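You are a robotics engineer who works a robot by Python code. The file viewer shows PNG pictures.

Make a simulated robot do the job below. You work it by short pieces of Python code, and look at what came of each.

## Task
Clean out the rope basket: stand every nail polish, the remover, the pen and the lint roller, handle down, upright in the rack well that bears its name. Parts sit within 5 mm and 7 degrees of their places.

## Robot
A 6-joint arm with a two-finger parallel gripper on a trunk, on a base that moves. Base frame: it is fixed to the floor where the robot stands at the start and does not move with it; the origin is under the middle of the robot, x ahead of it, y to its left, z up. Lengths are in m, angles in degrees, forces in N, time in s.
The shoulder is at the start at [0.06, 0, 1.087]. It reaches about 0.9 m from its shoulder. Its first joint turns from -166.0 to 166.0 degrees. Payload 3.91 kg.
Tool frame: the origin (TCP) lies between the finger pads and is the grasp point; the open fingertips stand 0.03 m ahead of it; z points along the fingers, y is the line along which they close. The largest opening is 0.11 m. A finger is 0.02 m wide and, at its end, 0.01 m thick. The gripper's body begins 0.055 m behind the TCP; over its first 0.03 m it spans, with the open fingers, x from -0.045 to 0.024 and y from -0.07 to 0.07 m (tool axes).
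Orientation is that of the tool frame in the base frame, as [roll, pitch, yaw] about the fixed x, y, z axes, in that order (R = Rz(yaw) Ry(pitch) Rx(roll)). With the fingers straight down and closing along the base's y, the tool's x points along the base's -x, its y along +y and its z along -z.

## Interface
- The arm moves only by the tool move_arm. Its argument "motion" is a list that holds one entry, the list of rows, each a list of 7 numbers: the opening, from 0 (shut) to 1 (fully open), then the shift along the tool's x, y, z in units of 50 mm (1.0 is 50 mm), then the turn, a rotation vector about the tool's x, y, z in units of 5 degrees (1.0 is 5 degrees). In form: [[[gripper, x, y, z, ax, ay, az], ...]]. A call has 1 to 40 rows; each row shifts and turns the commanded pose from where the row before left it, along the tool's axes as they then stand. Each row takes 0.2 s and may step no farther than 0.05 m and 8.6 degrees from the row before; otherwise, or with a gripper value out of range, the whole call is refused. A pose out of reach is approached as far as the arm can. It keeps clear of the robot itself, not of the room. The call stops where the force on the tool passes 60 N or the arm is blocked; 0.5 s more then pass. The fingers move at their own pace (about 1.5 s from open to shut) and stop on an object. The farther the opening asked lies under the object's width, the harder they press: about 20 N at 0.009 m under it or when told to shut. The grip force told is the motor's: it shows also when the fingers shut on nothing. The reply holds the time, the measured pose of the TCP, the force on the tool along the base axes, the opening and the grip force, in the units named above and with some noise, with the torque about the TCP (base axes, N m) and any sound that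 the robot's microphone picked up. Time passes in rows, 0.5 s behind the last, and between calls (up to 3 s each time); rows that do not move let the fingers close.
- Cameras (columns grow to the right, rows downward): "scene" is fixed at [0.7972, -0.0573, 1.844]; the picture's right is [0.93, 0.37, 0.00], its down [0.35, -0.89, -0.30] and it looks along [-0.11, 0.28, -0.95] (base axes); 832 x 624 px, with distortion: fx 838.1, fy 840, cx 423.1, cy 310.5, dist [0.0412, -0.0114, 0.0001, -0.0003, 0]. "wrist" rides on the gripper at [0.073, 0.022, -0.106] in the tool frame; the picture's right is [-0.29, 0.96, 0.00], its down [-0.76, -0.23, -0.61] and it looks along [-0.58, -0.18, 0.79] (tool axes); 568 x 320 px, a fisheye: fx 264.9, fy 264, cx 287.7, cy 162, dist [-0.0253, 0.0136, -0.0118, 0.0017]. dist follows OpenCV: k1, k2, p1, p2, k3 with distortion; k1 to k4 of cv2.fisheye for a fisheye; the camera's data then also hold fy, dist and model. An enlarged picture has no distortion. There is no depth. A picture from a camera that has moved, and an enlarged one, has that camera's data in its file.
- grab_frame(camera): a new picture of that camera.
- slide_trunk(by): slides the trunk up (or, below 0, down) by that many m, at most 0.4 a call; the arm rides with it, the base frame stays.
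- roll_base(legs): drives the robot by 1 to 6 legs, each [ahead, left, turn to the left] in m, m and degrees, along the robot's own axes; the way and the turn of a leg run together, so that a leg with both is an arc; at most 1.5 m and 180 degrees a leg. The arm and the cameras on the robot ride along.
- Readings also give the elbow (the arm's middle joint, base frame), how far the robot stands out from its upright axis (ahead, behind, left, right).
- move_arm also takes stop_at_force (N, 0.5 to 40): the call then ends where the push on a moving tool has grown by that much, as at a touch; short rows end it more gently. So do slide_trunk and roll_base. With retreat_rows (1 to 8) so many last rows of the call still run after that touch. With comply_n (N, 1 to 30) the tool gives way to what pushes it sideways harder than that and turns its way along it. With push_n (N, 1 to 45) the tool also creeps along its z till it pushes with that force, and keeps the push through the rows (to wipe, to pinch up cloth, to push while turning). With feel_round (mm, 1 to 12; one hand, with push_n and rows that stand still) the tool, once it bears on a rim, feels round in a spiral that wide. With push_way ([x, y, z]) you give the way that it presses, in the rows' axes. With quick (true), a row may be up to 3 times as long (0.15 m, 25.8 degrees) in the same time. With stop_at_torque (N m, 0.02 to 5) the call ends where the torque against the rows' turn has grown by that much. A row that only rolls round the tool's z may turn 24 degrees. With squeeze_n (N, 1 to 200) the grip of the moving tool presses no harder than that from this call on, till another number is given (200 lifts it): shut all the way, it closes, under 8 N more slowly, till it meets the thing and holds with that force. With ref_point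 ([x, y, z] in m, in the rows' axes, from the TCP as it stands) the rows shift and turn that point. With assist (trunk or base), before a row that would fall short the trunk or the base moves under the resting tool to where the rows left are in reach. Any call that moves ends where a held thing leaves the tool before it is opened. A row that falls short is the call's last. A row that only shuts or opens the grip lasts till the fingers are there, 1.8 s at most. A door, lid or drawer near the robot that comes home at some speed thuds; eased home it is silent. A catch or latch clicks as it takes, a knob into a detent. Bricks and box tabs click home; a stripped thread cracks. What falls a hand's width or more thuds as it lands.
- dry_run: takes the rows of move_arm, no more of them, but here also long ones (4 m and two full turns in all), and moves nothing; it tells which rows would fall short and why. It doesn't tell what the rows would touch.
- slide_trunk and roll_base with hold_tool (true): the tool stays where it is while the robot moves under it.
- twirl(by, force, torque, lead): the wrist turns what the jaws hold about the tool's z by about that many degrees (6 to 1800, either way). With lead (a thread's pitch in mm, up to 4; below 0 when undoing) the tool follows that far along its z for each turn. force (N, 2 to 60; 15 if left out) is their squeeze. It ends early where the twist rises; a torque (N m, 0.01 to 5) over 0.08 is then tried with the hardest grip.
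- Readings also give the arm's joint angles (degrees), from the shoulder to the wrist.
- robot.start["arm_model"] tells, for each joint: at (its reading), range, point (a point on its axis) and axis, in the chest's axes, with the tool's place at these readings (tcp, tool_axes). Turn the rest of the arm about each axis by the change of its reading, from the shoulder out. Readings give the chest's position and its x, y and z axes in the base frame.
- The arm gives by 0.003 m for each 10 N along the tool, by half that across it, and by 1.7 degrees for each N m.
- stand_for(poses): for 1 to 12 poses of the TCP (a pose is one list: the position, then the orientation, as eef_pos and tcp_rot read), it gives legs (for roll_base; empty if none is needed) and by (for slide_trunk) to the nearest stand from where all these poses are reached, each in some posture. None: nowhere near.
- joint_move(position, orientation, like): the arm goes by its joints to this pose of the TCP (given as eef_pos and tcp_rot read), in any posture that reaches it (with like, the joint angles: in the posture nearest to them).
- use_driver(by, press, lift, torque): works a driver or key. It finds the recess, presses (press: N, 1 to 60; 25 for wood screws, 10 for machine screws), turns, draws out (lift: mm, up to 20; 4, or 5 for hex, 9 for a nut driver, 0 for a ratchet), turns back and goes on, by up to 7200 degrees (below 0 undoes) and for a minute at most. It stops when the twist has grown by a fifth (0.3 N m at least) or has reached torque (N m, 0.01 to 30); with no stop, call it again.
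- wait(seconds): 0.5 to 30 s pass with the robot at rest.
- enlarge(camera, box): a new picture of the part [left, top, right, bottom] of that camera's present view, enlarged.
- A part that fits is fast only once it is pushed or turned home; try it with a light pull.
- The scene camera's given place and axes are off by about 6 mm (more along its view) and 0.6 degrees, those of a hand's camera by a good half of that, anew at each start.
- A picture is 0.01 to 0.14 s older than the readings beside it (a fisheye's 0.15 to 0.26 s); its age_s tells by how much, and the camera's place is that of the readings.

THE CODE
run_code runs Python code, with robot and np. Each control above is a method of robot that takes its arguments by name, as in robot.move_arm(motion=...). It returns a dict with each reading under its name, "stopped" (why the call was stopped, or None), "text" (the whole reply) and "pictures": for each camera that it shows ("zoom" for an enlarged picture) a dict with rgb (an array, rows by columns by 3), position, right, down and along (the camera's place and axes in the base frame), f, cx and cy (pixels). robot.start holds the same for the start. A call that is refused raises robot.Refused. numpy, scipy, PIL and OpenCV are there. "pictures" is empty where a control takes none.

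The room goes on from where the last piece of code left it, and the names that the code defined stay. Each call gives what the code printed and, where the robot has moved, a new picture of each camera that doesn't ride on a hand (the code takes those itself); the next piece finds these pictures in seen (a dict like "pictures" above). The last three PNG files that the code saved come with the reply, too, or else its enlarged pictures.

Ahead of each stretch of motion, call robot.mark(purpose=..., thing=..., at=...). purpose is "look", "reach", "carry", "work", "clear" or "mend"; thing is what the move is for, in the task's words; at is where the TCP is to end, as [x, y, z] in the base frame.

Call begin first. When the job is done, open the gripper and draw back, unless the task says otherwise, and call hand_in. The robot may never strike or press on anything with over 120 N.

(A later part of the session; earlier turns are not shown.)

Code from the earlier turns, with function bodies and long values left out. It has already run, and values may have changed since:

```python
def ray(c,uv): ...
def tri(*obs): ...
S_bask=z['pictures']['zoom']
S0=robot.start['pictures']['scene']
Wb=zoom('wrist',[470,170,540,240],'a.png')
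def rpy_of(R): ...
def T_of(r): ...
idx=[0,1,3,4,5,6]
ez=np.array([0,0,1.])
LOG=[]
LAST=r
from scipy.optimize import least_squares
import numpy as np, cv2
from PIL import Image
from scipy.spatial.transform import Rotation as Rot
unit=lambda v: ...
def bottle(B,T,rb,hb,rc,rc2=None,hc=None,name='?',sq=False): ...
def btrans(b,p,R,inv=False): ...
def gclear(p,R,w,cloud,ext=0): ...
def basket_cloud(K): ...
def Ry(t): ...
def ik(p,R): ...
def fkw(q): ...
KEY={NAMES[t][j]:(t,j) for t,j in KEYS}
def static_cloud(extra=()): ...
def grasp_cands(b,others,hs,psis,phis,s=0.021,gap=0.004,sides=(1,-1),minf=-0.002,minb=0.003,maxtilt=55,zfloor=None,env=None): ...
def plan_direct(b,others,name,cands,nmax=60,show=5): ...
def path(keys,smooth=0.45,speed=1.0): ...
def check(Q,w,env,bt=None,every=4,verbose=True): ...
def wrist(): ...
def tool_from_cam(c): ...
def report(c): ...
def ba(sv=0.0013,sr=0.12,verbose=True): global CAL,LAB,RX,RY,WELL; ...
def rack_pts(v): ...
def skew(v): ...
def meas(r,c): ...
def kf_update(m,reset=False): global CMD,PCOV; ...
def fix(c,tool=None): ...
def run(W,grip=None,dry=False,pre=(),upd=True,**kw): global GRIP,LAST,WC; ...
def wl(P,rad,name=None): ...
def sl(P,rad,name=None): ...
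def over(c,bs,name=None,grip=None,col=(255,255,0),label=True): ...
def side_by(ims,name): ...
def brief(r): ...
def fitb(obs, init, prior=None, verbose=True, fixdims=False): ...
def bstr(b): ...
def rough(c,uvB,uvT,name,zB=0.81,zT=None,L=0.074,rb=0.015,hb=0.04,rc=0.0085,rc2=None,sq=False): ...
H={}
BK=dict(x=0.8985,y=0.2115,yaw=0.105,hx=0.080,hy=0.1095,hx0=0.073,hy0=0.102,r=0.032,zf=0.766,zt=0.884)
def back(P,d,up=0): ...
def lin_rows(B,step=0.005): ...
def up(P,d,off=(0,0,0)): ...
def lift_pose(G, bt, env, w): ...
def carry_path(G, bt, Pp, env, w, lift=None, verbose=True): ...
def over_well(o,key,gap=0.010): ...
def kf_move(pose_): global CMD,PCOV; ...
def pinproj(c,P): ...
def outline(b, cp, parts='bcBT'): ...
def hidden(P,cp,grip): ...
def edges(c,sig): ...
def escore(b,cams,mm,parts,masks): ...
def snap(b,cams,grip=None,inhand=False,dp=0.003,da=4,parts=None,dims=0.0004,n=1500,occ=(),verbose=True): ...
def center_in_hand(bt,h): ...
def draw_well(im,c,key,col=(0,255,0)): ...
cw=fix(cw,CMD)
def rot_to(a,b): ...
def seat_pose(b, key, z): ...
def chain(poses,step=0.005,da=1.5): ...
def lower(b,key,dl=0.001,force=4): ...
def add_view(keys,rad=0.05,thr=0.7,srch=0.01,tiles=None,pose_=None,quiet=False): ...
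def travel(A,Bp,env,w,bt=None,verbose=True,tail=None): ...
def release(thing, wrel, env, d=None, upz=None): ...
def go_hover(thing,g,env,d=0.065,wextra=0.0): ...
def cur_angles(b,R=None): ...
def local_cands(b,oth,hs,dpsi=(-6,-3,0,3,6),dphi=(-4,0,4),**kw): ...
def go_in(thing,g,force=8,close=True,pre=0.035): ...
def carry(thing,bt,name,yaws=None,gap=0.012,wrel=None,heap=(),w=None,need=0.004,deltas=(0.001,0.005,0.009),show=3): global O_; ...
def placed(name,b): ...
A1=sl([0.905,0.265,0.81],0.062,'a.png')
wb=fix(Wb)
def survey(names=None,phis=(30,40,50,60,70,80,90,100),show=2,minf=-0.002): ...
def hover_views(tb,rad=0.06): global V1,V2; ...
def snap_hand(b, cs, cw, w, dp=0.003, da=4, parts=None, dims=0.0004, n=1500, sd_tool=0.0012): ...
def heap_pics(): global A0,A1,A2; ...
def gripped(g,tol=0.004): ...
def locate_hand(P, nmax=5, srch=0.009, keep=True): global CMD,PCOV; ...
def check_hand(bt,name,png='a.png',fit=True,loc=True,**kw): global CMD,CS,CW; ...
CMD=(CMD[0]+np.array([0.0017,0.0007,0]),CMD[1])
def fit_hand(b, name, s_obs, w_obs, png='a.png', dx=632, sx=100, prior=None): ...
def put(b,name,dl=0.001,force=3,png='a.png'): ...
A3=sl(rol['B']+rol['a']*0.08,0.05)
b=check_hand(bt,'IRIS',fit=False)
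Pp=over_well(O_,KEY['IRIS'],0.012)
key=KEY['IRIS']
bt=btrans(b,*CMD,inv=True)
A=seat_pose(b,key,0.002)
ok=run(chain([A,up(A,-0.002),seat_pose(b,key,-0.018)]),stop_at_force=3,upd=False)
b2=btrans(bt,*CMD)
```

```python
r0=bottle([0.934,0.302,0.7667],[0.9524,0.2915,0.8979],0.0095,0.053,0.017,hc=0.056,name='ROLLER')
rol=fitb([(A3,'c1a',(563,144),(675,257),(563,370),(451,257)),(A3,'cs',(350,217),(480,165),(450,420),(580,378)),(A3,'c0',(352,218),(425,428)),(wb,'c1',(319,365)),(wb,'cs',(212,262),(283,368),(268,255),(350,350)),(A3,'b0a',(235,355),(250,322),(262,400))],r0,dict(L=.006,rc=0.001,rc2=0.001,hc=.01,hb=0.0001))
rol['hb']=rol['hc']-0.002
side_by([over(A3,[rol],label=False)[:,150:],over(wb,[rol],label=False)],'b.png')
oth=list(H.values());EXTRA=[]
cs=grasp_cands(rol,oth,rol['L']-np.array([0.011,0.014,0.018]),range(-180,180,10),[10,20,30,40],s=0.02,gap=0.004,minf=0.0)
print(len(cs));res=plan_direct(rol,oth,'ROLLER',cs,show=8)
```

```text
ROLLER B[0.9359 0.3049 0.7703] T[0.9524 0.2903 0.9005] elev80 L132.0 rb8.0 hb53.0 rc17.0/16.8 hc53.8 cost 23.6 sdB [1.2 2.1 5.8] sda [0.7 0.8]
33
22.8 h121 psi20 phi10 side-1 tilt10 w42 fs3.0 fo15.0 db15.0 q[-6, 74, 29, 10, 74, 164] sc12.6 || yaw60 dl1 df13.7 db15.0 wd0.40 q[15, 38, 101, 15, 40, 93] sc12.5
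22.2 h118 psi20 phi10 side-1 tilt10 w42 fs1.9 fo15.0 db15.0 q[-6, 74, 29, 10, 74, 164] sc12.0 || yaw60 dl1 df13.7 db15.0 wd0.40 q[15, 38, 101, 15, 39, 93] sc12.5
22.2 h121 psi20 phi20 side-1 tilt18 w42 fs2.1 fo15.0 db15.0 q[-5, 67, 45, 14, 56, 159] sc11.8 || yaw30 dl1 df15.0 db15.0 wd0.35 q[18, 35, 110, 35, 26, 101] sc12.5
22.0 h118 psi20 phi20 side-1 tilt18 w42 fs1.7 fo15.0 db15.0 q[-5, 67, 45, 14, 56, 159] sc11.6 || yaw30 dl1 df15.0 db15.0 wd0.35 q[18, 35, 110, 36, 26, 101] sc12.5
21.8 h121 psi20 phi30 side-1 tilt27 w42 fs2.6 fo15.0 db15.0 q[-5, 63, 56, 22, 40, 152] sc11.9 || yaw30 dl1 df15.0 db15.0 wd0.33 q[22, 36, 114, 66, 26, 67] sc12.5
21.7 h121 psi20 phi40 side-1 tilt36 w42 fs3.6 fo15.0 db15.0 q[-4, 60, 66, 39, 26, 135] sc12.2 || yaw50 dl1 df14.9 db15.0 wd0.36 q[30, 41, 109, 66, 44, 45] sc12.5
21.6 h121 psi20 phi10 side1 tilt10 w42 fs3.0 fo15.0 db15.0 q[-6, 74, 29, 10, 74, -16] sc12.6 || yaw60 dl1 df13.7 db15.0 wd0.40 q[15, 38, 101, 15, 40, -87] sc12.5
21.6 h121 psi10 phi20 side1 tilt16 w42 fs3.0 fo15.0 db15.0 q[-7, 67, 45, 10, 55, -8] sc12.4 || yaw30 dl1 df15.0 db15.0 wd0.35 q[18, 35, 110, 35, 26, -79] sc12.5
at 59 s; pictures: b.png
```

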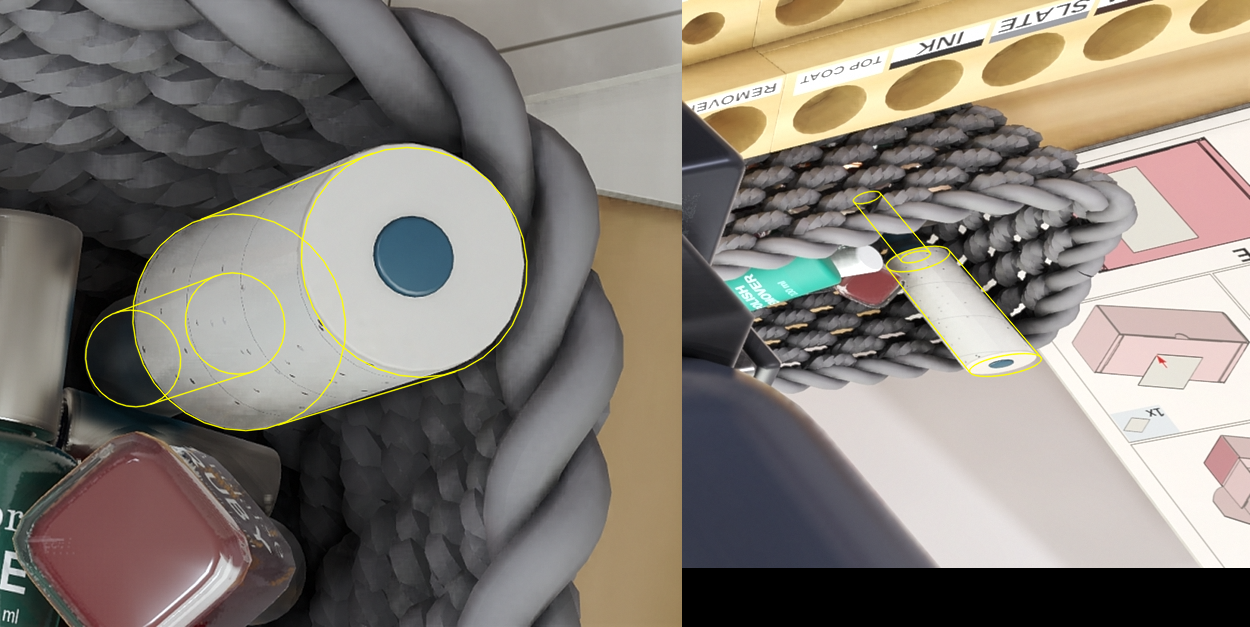

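```python
s0=fix(S0);cw_=fix(cw);wb=fix(Wb)
a_=tri((s0,(681,70)),(cw_,(150,213)));b_=tri((s0,(758,297)),(wb,(466,412)));print(a_,b_)
Zs=sl([1.0,0.42,0.85],0.1,'a.png');Image.fromarray(cw_['rgb'][0:260,100:400]).resize((900,780)).save('b.png')
```

```text
(array([0.8866, 0.7758, 0.7556]), [1.8, 1.8]) (array([1.0414, 0.4014, 0.9031]), [3.0, 3.0])
at 59 s; pictures: a.png, b.png
```

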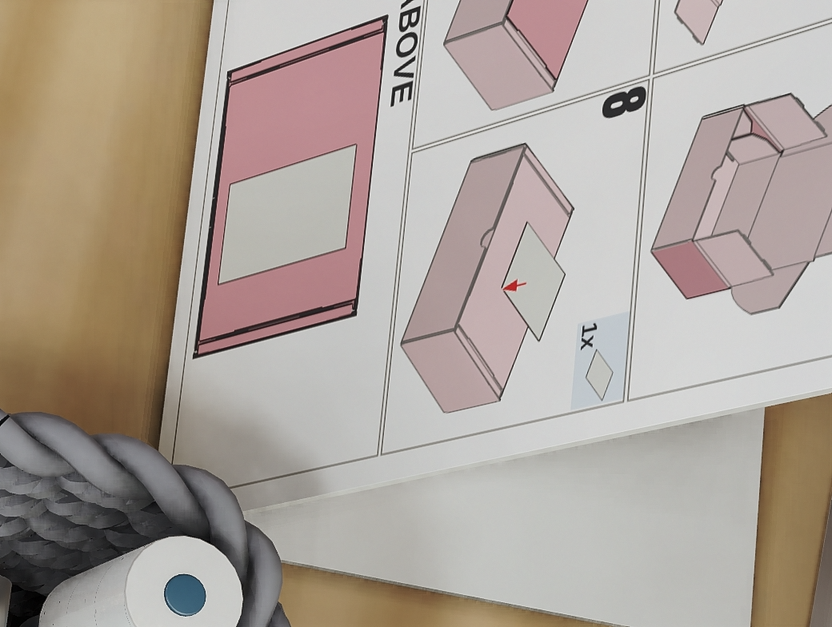

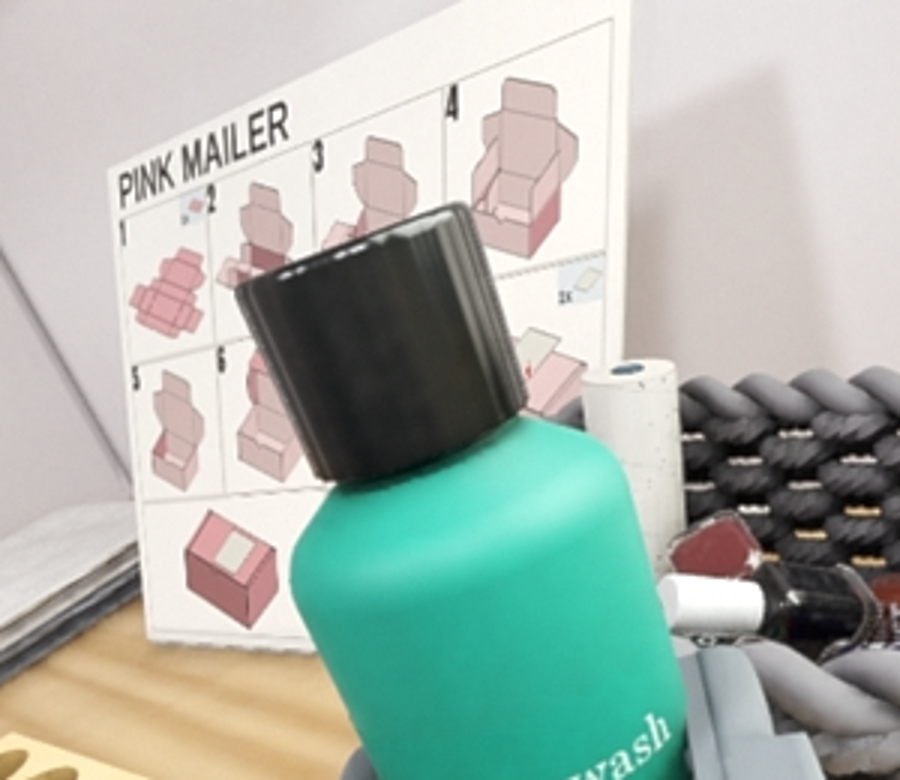

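```python
SHEET=(np.array([0.953,0.36,0.76]),np.array([0.885,0.775,0.76]),np.array([1.115,0.385,1.06]))
s_=open('mot5.py').read()
s_=s_.replace("def release(thing,wrel,env,d=None,upz=None):","def release(thing,wrel,env,d=None,upz=None,sink=0):").replace("""    W,Q=path([CMD,best[1]+('l',)],speed=0.5)
    return run(W,wrel/0.11,pre=[wrel/0.11])""","""    S=up(CMD,-sink);W,Q=path([S,best[1]+('l',)],speed=0.5);pre=[S] if sink>0.0005 else []
    return run(pre+[S]+W,[GRIP]*len(pre)+[wrel/0.11]*(len(W)+1))""")
open('mot5.py','w').write(s_);exec(s_)
cs=grasp_cands(rol,oth,rol['L']-np.array([0.012,0.015]),range(0,41,5),[15,20,25],s=0.02,gap=0.004,minf=0.0,sides=(1,))
res=plan_direct(rol,oth,'ROLLER',cs,show=3);g=res[0][1];tb=rol
ok=release('IRIS nail polish',0.024,static_cloud([rol]),sink=0.0025)
if ok: ok=go_hover('lint roller',g,static_cloud(oth+[rol]),d=0.05)
if ok:
    V1=wl(rol['B']+rol['a']*0.09,0.07);V2=wl([0.9,0.23,0.81],0.12);side_by([over(V1,[rol],label=False),V2['rgb']],'a.png')
```

```text
21.6 h120 psi15 phi20 side1 tilt17 w42 fs3.0 fo15.0 db15.0 q[-6, 67, 45, 12, 55, -14] sc12.4 || yaw30 dl1 df15.0 db15.0 wd0.35 q[18, 35, 110, 36, 26, -79] sc12.5
21.5 h120 psi15 phi25 side1 tilt21 w42 fs3.5 fo15.0 db15.0 q[-6, 64, 51, 15, 47, -17] sc12.6 || yaw30 dl1 df15.0 db15.0 wd0.34 q[20, 35, 112, 51, 25, -96] sc12.5
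21.4 h120 psi15 phi15 side1 tilt13 w42 fs2.5 fo15.0 db15.0 q[-6, 70, 38, 10, 64, -12] sc12.2 || yaw40 dl1 df15.0 db15.0 wd0.37 q[16, 36, 106, 24, 32, -76] sc12.5
draw back (0.0, 0.06) [ 3.7  4.   6.1 15.  15. ]
t 61.1 stop: None | p [0.6568, 0.3638, 0.9301] F [-0.7, 0.3, 0.1] w 0.0241 gf 0.1 q [-47, 48, 95, -53, 66, 143] cz 1.0873
    dev mm [-1.1  0.1 -0. ] deg [ 0.06  0.04 -0.11]
rows 17 clear finger 15.0@0.00 body 15.0@0.00 held 15.0@0.00 arm 183.8@0.04 badq 0
dry 17 every row is in reach
t 64.9 stop: None | p [0.9366, 0.2807, 0.9548] F [-0.8, -0.2, -1.0] w 0.0422 gf 0.1 q [-5, 61, 48, 12, 58, -14] cz 1.087
    dev mm [ 0.6  2.5 -1.5] deg [0.05 0.09 0.28]
at 65 s; pictures: scene, a.png
```

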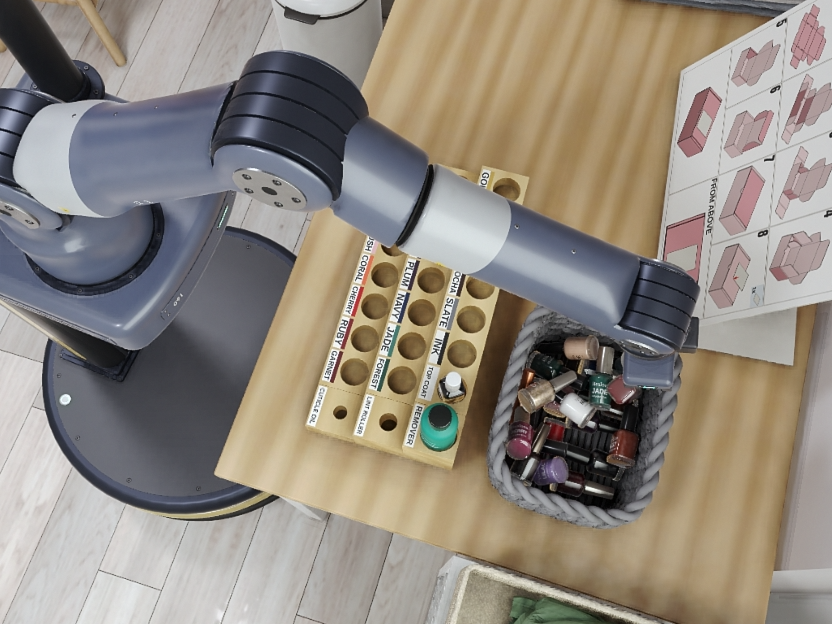

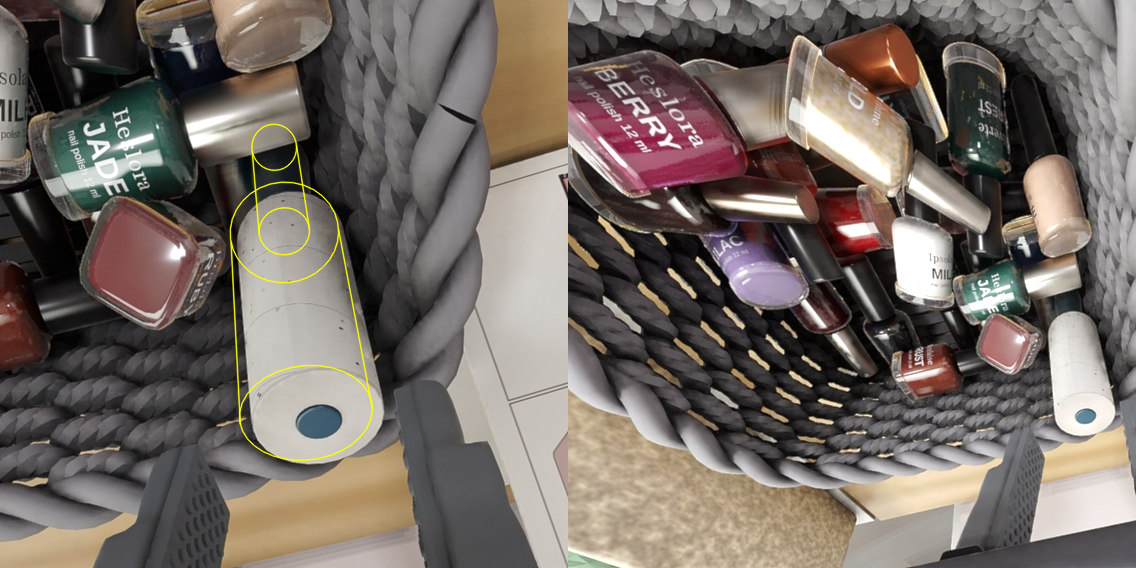

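```python
src=r'''
def align(ties,known=(),sd=0.0016):
    # ties: (scene cam,uv,wrist cam,uv); shifts the hand's pose so that the rays meet
    global CMD,V1,V2
    def res(x):
        out=[x/sd]
        for cs,a,cw,b in ties:
            ds,dw=ray(cs,a),ray(cw,b);out.append([unit(np.cross(ds,dw))@(cw['position']+x-cs['position'])/0.0006])
        for P,cw,b in known: out.append(np.cross(ray(cw,b),P-cw['position']-x)/0.0012)
        return np.concatenate(out)
    s=least_squares(res,np.zeros(3),x_scale=0.001,loss='soft_l1');print('hand shift',np.round(s.x*1e3,1),'res',np.round(s.fun[3:3+len(ties)]*0.6,1),'before',np.round(res(np.zeros(3))[3:3+len(ties)]*0.6,1))
    CMD=(CMD[0]+s.x,CMD[1]);V1=fix(V1,CMD);V2=fix(V2,CMD)
'''
open('al.py','w').write(src);exec(src)
align([(A3,(563,257),V1,(318,421)),(A1,(606,383),V1,(140,262)),(A1,(432,350),V1,(122,112)),(fix(S_bask),(484,53),V1,(457,112))])
print(tri((A3,(563,257)),(V1,(318,421))),tri((fix(S_bask),(484,53)),(V1,(457,112))))
rol=fitb([(A3,'c1a',(563,144),(675,257),(563,370),(451,257)),(A3,'cs',(350,217),(480,165),(450,420),(580,378)),(A3,'c0',(352,218),(425,428)),(V1,'c1',(252,424),(383,405)),(V1,'c0',(239,240),(339,230)),(V1,'bs',(255,170),(312,160)),(A3,'b0a',(235,355),(250,322),(262,400))],rol,dict(L=.004,rc=0.001,rc2=0.001,hc=.01,hb=0.0001))
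rol['hb']=rol['hc']-0.002;tb=rol
H['jade']=fitb([(A1,'c1',(467,108),(565,116)),(A1,'c0',(445,272),(545,283)),(A1,'b0',(392,475),(542,500)),(V1,'c1',(296,62),(310,133)),(V1,'c0',(181,95),(199,166)),(V1,'b0',(32,116),(75,220))],H['jade'])
H['ruby']=fitb([(A1,'b0',(606,383)),(V1,'b0',(140,262)),(A1,'b1',(680,392)),(A1,'c1',(705,400))],H['ruby'],dict(hb=0.001))
H['gold']=fitb([(A1,'b0',(-5,470)),(A1,'c0',(135,332),(178,403)),(A1,'c1',(287,259),(320,318)),(V2,'c1',(424,208),(414,232)),(V2,'c0',(352,160),(338,192)),(V2,'b0',(230,38),(222,120))],H['gold'])
H['forest']=fitb([(A1,'b0',(58,133),(0,262)),(A1,'c0',(235,237),(200,315)),(A1,'c1',(385,303),(350,396)),(V2,'b0',(375,48),(438,62)),(V2,'c0',(401,176),(432,178)),(V2,'c1',(402,255),(433,255))],H['forest'])
H['nude']=fitb([(A1,'b0',(428,32),(420,192)),(A1,'c0',(240,72),(240,157)),(A1,'c1',(82,82),(80,152)),(V2,'b0',(471,243),(522,228)),(V2,'c1',(444,82),(466,76))],H['nude'])
H['milk']=fitb([(A1,'b0',(435,492),(340,627)),(A1,'c0',(255,408),(205,484)),(V2,'b0',(329,292),(387,297)),(V2,'c0',(337,218),(372,220))],H['milk'])
side_by([over(A0,list(H.values())+[rol])[:,130:760],over(V2,list(H.values())+[rol],label=False)],'a.png')
oth=list(H.values())
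cs=local_cands(rol,oth,rol['L']-np.array([0.012,0.015]),s=0.02,gap=0.004,minf=0);res=plan_direct(rol,oth,'ROLLER',cs,show=3)
```

```text
hand shift [-1.3 -1.7 -0.5] res [-0.7 -0.2  0.1  0.4] before [-2.8 -2.4 -1.9 -1.4]
(array([0.9521, 0.2911, 0.901 ]), [0.4, 0.4]) (array([0.8916, 0.3273, 0.8818]), [0.2, 0.2])
ROLLER B[0.9383 0.3059 0.7709] T[0.9524 0.2916 0.8987] elev81 L129.4 rb10.1 hb51.8 rc17.2/16.8 hc47.6 cost 8.5 sdB [0.6 0.6 2.6] sda [0.2 0.4]
jade B[0.9212 0.2329 0.8085] T[0.9076 0.3068 0.811 ] elev2 L75.2 rb14.0 hb40.0 rc9.2/9.1 hc41.5 cost 1.9 sdB [0.8 0.8 2.7] sda [1.  3.6]
ruby B[0.9357 0.2529 0.8405] T[0.9632 0.2755 0.7797] elev-60 L70.5 rb15.0 hb32.8 rc8.5/8.5 hc42.0 cost 3.0 sdB [0.9 0.7 2. ] sda [1.3 1.4]
gold B[0.8351 0.1979 0.8325] T[0.8797 0.257  0.8149] elev-13 L76.1 rb12.0 hb40.0 rc7.5/6.3 hc40.3 cost 13.0 sdB [1.2 1.1 3.2] sda [1.1 3.2]
forest B[0.8258 0.2659 0.779 ] T[0.8963 0.2523 0.8078] elev22 L77.3 rb14.2 hb40.0 rc8.2/9.1 hc42.6 cost 9.7 sdB [1.3 0.5 3.1] sda [0.5 2.9]
nude B[0.8903 0.2995 0.8116] T[0.8307 0.2893 0.764 ] elev-38 L77.0 rb15.5 hb40.0 rc8.4/6.6 hc39.8 cost 2.8 sdB [0.9 0.8 2.8] sda [0.7 2.7]
milk B[0.9119 0.213  0.8151] T[0.842  0.2352 0.805 ] elev-8 L74.0 rb15.5 hb34.3 rc8.5/8.5 hc36.6 cost 2.0 sdB [1.  0.5 1.7] sda [0.9 3.9]
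22.0 h117 psi19 phi19 side1 tilt17 w42 fs1.0 fo15.0 db15.0 q[-6, 67, 45, 14, 56, -19] sc10.8 || yaw30 dl1 df15.0 db15.0 wd0.36 q[17, 35, 109, 33, 26, -76] sc12.5
21.9 h117 psi22 phi19 side1 tilt18 w42 fs1.5 fo15.0 db15.0 q[-5, 68, 44, 15, 56, -23] sc10.8 || yaw40 dl1 df15.0 db15.0 wd0.37 q[18, 36, 107, 33, 30, -87] sc12.5
21.9 h117 psi19 phi23 side1 tilt21 w42 fs1.6 fo15.0 db15.0 q[-6, 65, 50, 16, 49, -21] sc10.9 || yaw30 dl1 df15.0 db15.0 wd0.35 q[19, 35, 111, 45, 25, -90] sc12.5
at 65 s; pictures: a.png
```

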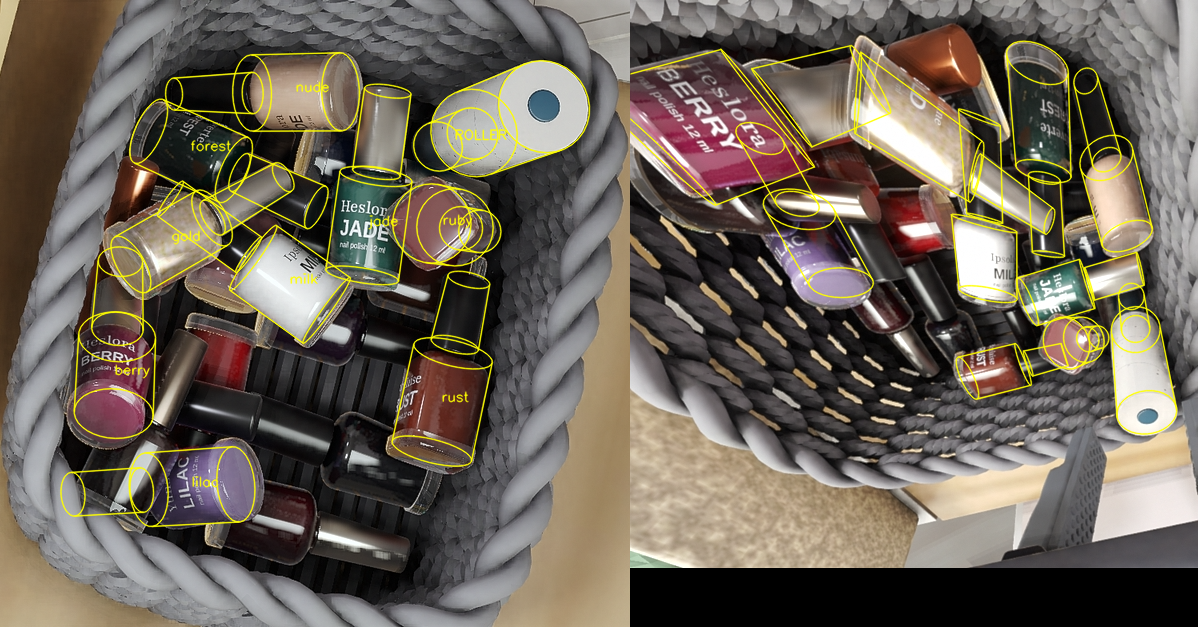

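```python
s_=open('mot7.py').read()
s_=s_.replace("O_=o=os_[0];Pp=over_well(o,key,gap)","O_=o=os_[0];Pp=over_well(o,key,gap+0.012)").replace("return run(W+[W[-1]])","tail=[up(Pp,-d) for d in(0.006,0.010,0.012,0.012)]\n    return run(W+tail)").replace("def check_hand","def check_hand_old")
s_=s_.replace("need=0.004,deltas=(0.001,0.005,0.009),show=3):","need=0.004,deltas=(0.001,0.005,0.009),show=3,lift=None):").replace("W,Q=carry_path(CMD,bt,Pp,env,w)","W,Q=carry_path(CMD,bt,Pp,env,w,lift=lift)")
open('mot7.py','w').write(s_);exec(s_)
g=res[1][1]
ok=go_in('lint roller',g,force=5) and gripped(g)
if ok:
    bt=center_in_hand(btrans(tb,*CMD,inv=True),g['h'])
    ok=carry('lint roller',bt,'ROLLER',gap=0.010,yaws=(30,100))
if ok: b=check_hand(bt,'ROLLER',fit=False);heap_pics()
```

```text
t 67.6 stop: stopped in row 11: the force on the tool changed by as much as was asked; the commanded pose now lies on the row's line, as far along as the tool got | p [0.946, 0.2862, 0.915] F [0.7, -1.4, 1.4] w 0.0419 gf 0.1 q [-5, 66, 45, 15, 57, -23] cz 1.0869
    stopped in row 11: the force on the tool changed by as much as was asked; the commanded pose now lies on the row's line, as far along as the tool got
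   !! dev mm [-0.5 -3.2  8.7] deg [-0.03 -0.1   0.04]
at 68 s; pictures: scene
```

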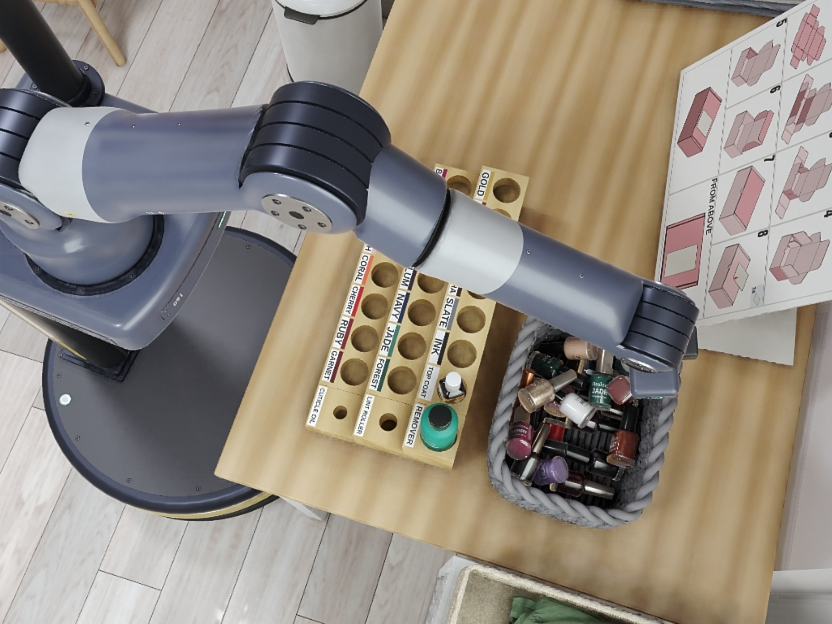

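```python
V1=wl(CMD[0]+CMD[1][:,2]*0.03,0.05);Image.fromarray(over(V1,[rol],label=False)).resize((800,800),Image.BICUBIC).save('a.png')
bt=btrans(rol,*CMD,inv=True);print(bt['B']+bt['a']*bt['L'],bt['a'],LAST['torque'])
cl=basket_cloud(BK);print(gclear(*CMD,0.042,cl),gclear(*CMD,0.036,cl))
```

```text
[-0.0031  0.0015  0.0178] [-0.3275 -0.0013 -0.9448] [0.03, -0.02, -0.01]
(0.005029275082051754, 0.015) (0.0063705118373036385, 0.015)
at 68 s; pictures: a.png
```

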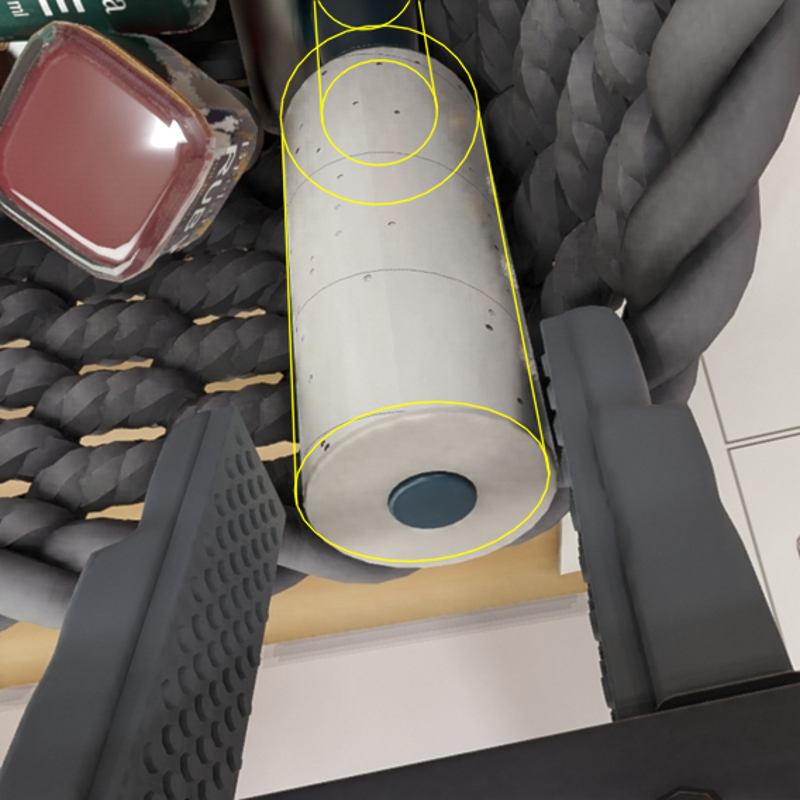

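```python
run([CMD],0.0,upd=False)
ok=gripped(g)
if ok:
    bt=center_in_hand(btrans(rol,*CMD,inv=True),rol['L']-0.006)
    ok=carry('lint roller',bt,'ROLLER',gap=0.010,yaws=(30,100))
if ok: b=check_hand(bt,'ROLLER',fit=False);heap_pics()
```

```text
t 68.2 stop: None | p [0.946, 0.2866, 0.915] F [0.4, 0.3, -0.7] w 0.0321 gf 19.8 q [-5, 66, 45, 15, 57, -23] cz 1.087
    mean force: [0.09, -0.46, 0.42]
    dev mm [-0.1  1.   0.2] deg [-0.16 -0.01 -0.04]
yaw38 dl1 df15.0 db15.0 wd0.36 q[18, 35, 108, 32, 30, -83] sc11.2
yaw45 dl1 df15.0 db15.0 wd0.37 q[19, 35, 106, 32, 34, -91] sc11.1
yaw53 dl1 df15.0 db15.0 wd0.38 q[20, 36, 105, 31, 37, -97] sc11.0
rows 14 clear finger 6.5@0.00 body 15.0@0.00 held 4.4@0.00 arm 181.0@0.00 badq 0
dry 14 every row is in reach
t 72.1 stop: None | p [0.6775, 0.1112, 0.9732] F [-0.2, -0.8, -0.6] w 0.0321 gf 19.9 q [18, 28, 107, 26, 38, -76] cz 1.0874
    dev mm [-2.3  0.8 -0.8] deg [ 0.08  0.06 -0.23]
labels 5 cost 0.5 hand-cmd [ 0.9 -1.3 -0.1] hand-meas [ 1.3 -1.4 -0. ] sd [0.5 0.5 0.7]
foot off well [-1.1 -0.5  9.2] lean 0.1
at 72 s; pictures: scene, a.png, b.png, c.png
```

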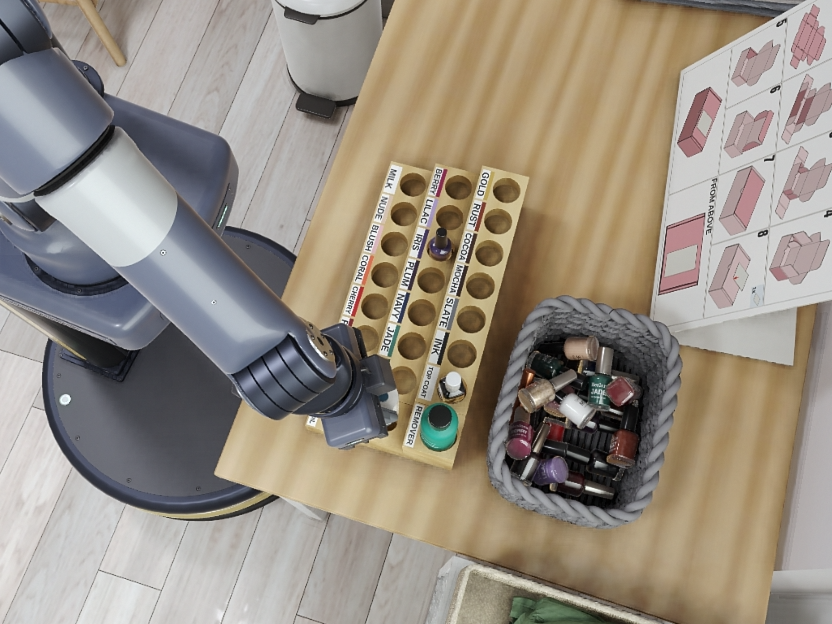

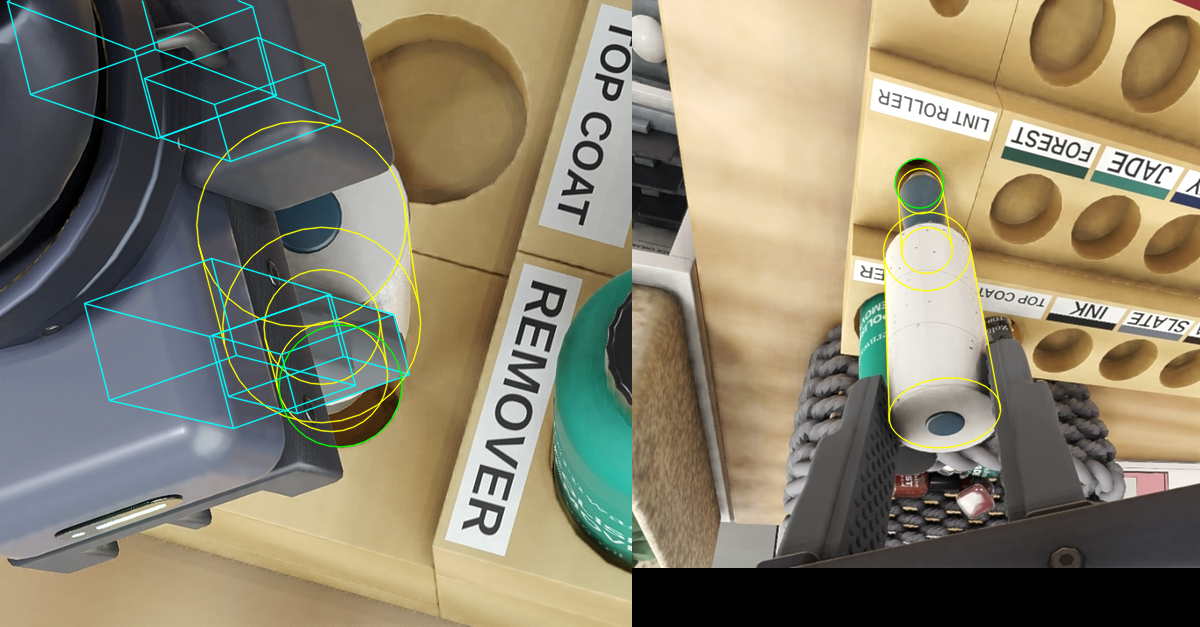

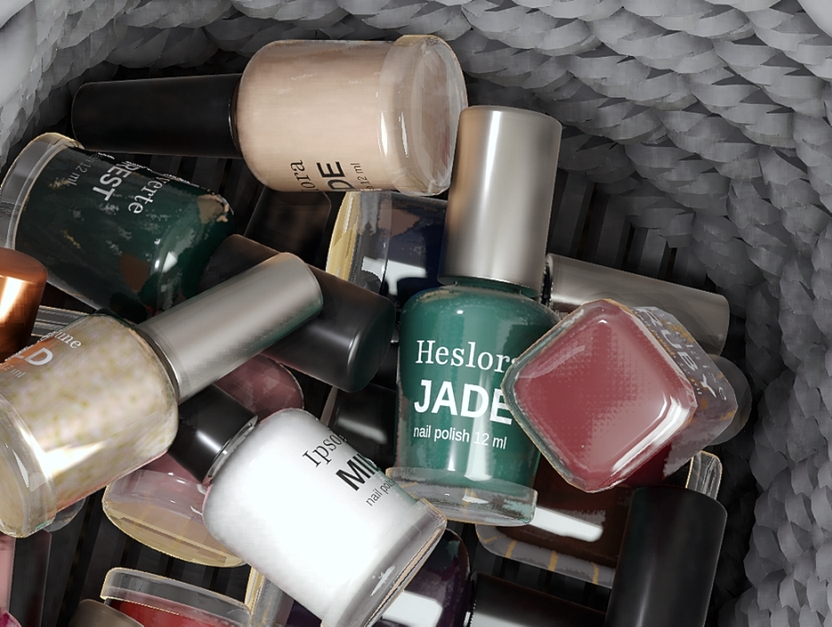

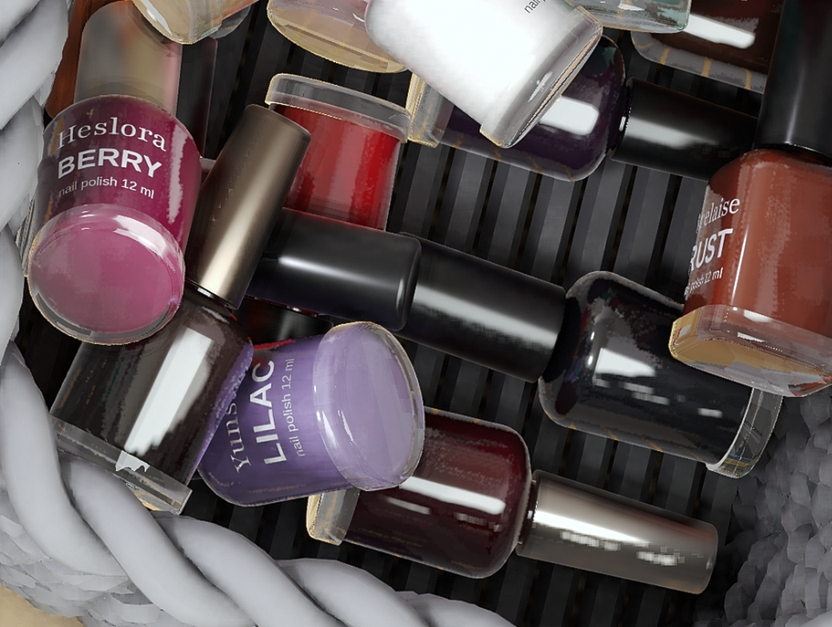

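```python
key=KEY['ROLLER']
Z1=wl(b['B']+b['a']*0.02,0.033);Z2=wl(b['B']+b['a']*0.09,0.045);Z3=sl(b['B']+b['a']*0.09,0.028)
side_by([Z1['rgb'],Z2['rgb']],'a.png');Image.fromarray(Z3['rgb']).save('b.png')
```

```text
at 72 s; pictures: a.png, b.png
```

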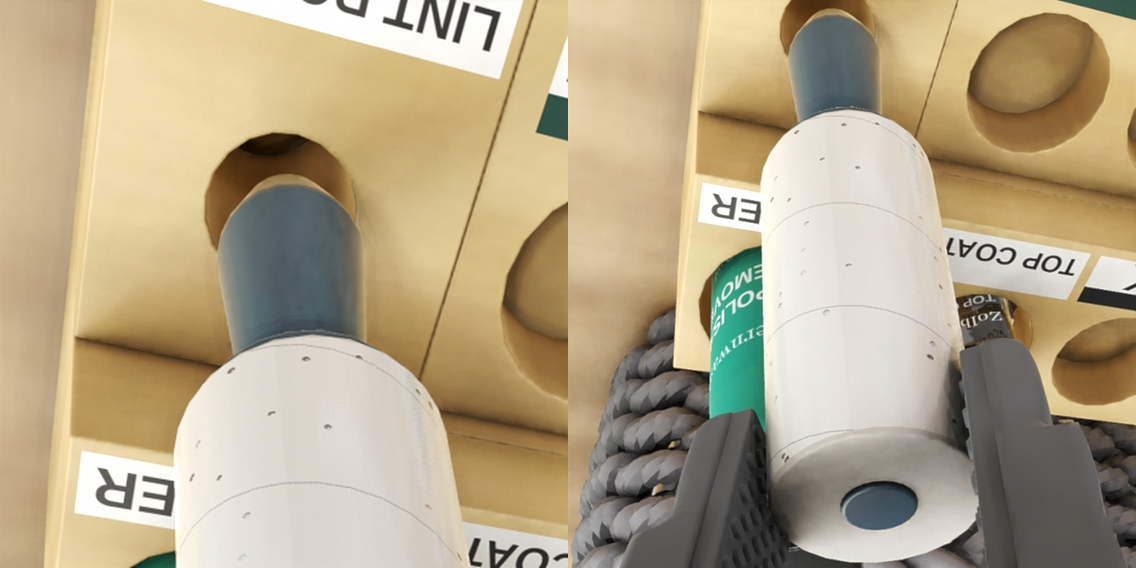

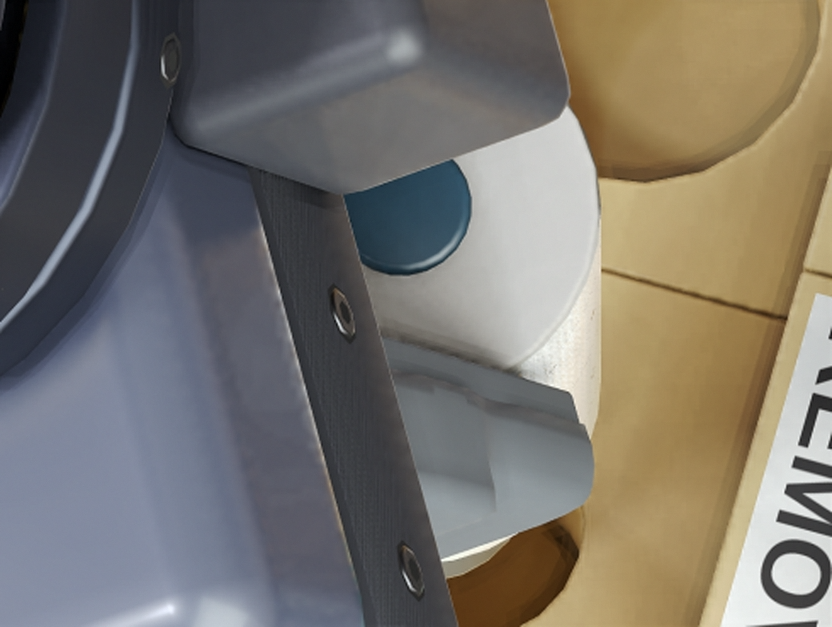

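```python
s_=open('fit.py').read()
s_=s_.replace("if stn in('b0a','c1a'):","if stn in('b0a','c1a','c0a'):").replace("h,r=(0,b['rb']) if stn=='b0a' else(b['L'],b['rc2'])","h,r={'b0a':(0,b['rb']),'c1a':(b['L'],b['rc2']),'c0a':(b['hc'],b['rc'])}[stn]")
open('fit.py','w').write(s_);exec(s_)
b['hb']=0.04
b3=fitb([(Z3,'c1a',(600,200),(580,125),(560,325)),(Z3,'c1',(403,204)),(Z3,'cs',(602,300),(600,400)),(Z3,'c0a',(460,574),(505,549)),
 (Z2,'c1a',(203,500),(310,561),(300,428),(390,530)),(Z2,'cs',(198,420),(395,370),(194,250)),(Z1,'c0a',(300,336),(200,385),(420,385)),(Z1,'cs',(176,450),(450,440),(462,540)),(Z1,'bs',(219,270),(364,260))],b,dict(L=0.001,hc=0.005,rc=0.0005,rc2=0.0005,hb=0.0001))
print('foot off well',np.round((b3['B']-WELL[key])*1e3,1),b3['a'],'top',np.round((b3['B']+b3['a']*b3['L']-WELL[key])*1e3,1))
side_by([draw_well(over(Z1,[b3],label=False),Z1,key),draw_well(over(Z3,[b3],label=False),Z3,key)[:,200:]],'a.png')
```

```text
ROLLER B[0.6833 0.1149 0.8285] T[0.6864 0.1153 0.9577] elev89 L129.2 rb10.1 hb40.0 rc16.8/16.6 hc53.6 cost 6.2 sdB [0.6 0.4 1.1] sda [0.2 0.4]
foot off well [-3.2 -0.8 10.4] [0.0241 0.0033 0.9997] top [ -0.1  -0.3 139.6]
at 72 s; pictures: a.png
```

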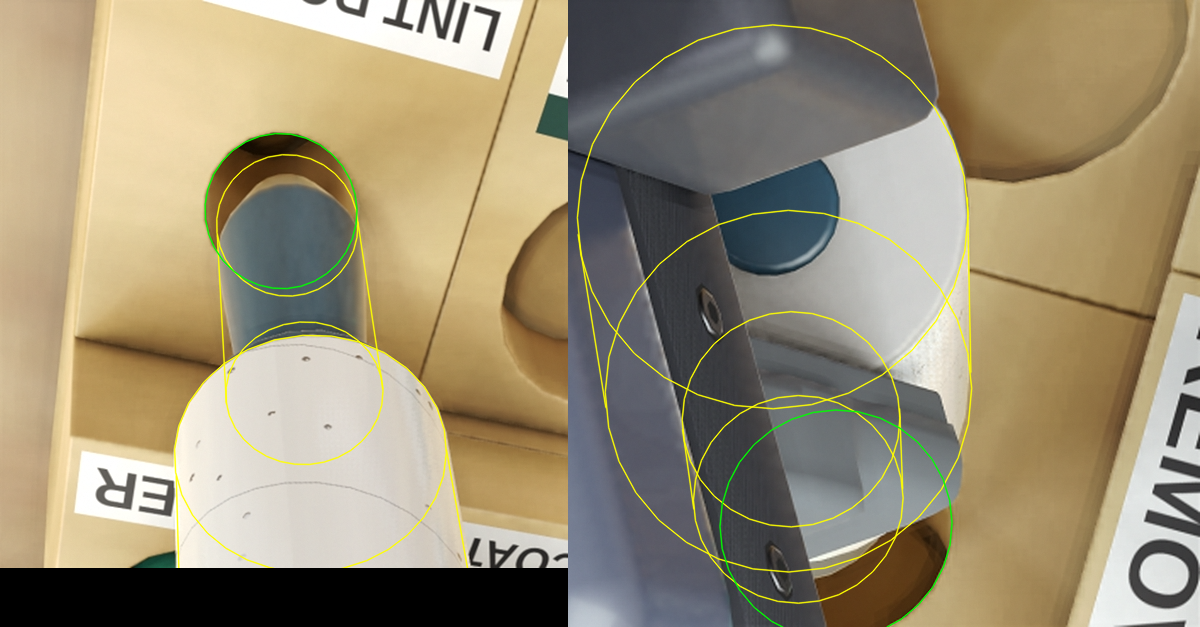

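```python
b3['hb']=0.052
ok,bt=put(b3,'ROLLER',dl=0.0,force=4,png=None)
locate_hand(WELL[key]);b2=btrans(bt,*CMD);print((b2['B']-WELL[key])*1e3)
Z1=wl(WELL[key]+ez*0.03,0.05);Image.fromarray(over(Z1,[b2],label=False)).save('a.png')
```

```text
t 75.3 stop: stopped in row 12: the force on the tool changed by as much as was asked; the commanded pose now lies on the row's line, as far along as the tool got | p [0.6775, 0.1128, 0.9259] F [-0.6, -0.7, -0.9] w 0.0321 gf 19.9 q [18, 34, 109, 36, 29, -87] cz 1.0873
    stopped in row 12: the force on the tool changed by as much as was asked; the commanded pose now lies on the row's line, as far along as the tool got
   !! dev mm [0.3 2.4 2.9] deg [-0.   -0.08  0.  ]
foot [  0.5   2.4 -36.6]
labels 6 cost 0.7 hand-cmd [-0.5 -1.3 -1.5] hand-meas [-0.5 -1.3 -1.5] sd [0.3 0.3 0.5]
[  0.0347   1.0427 -38.157 ]
at 75 s; pictures: scene, a.png
```

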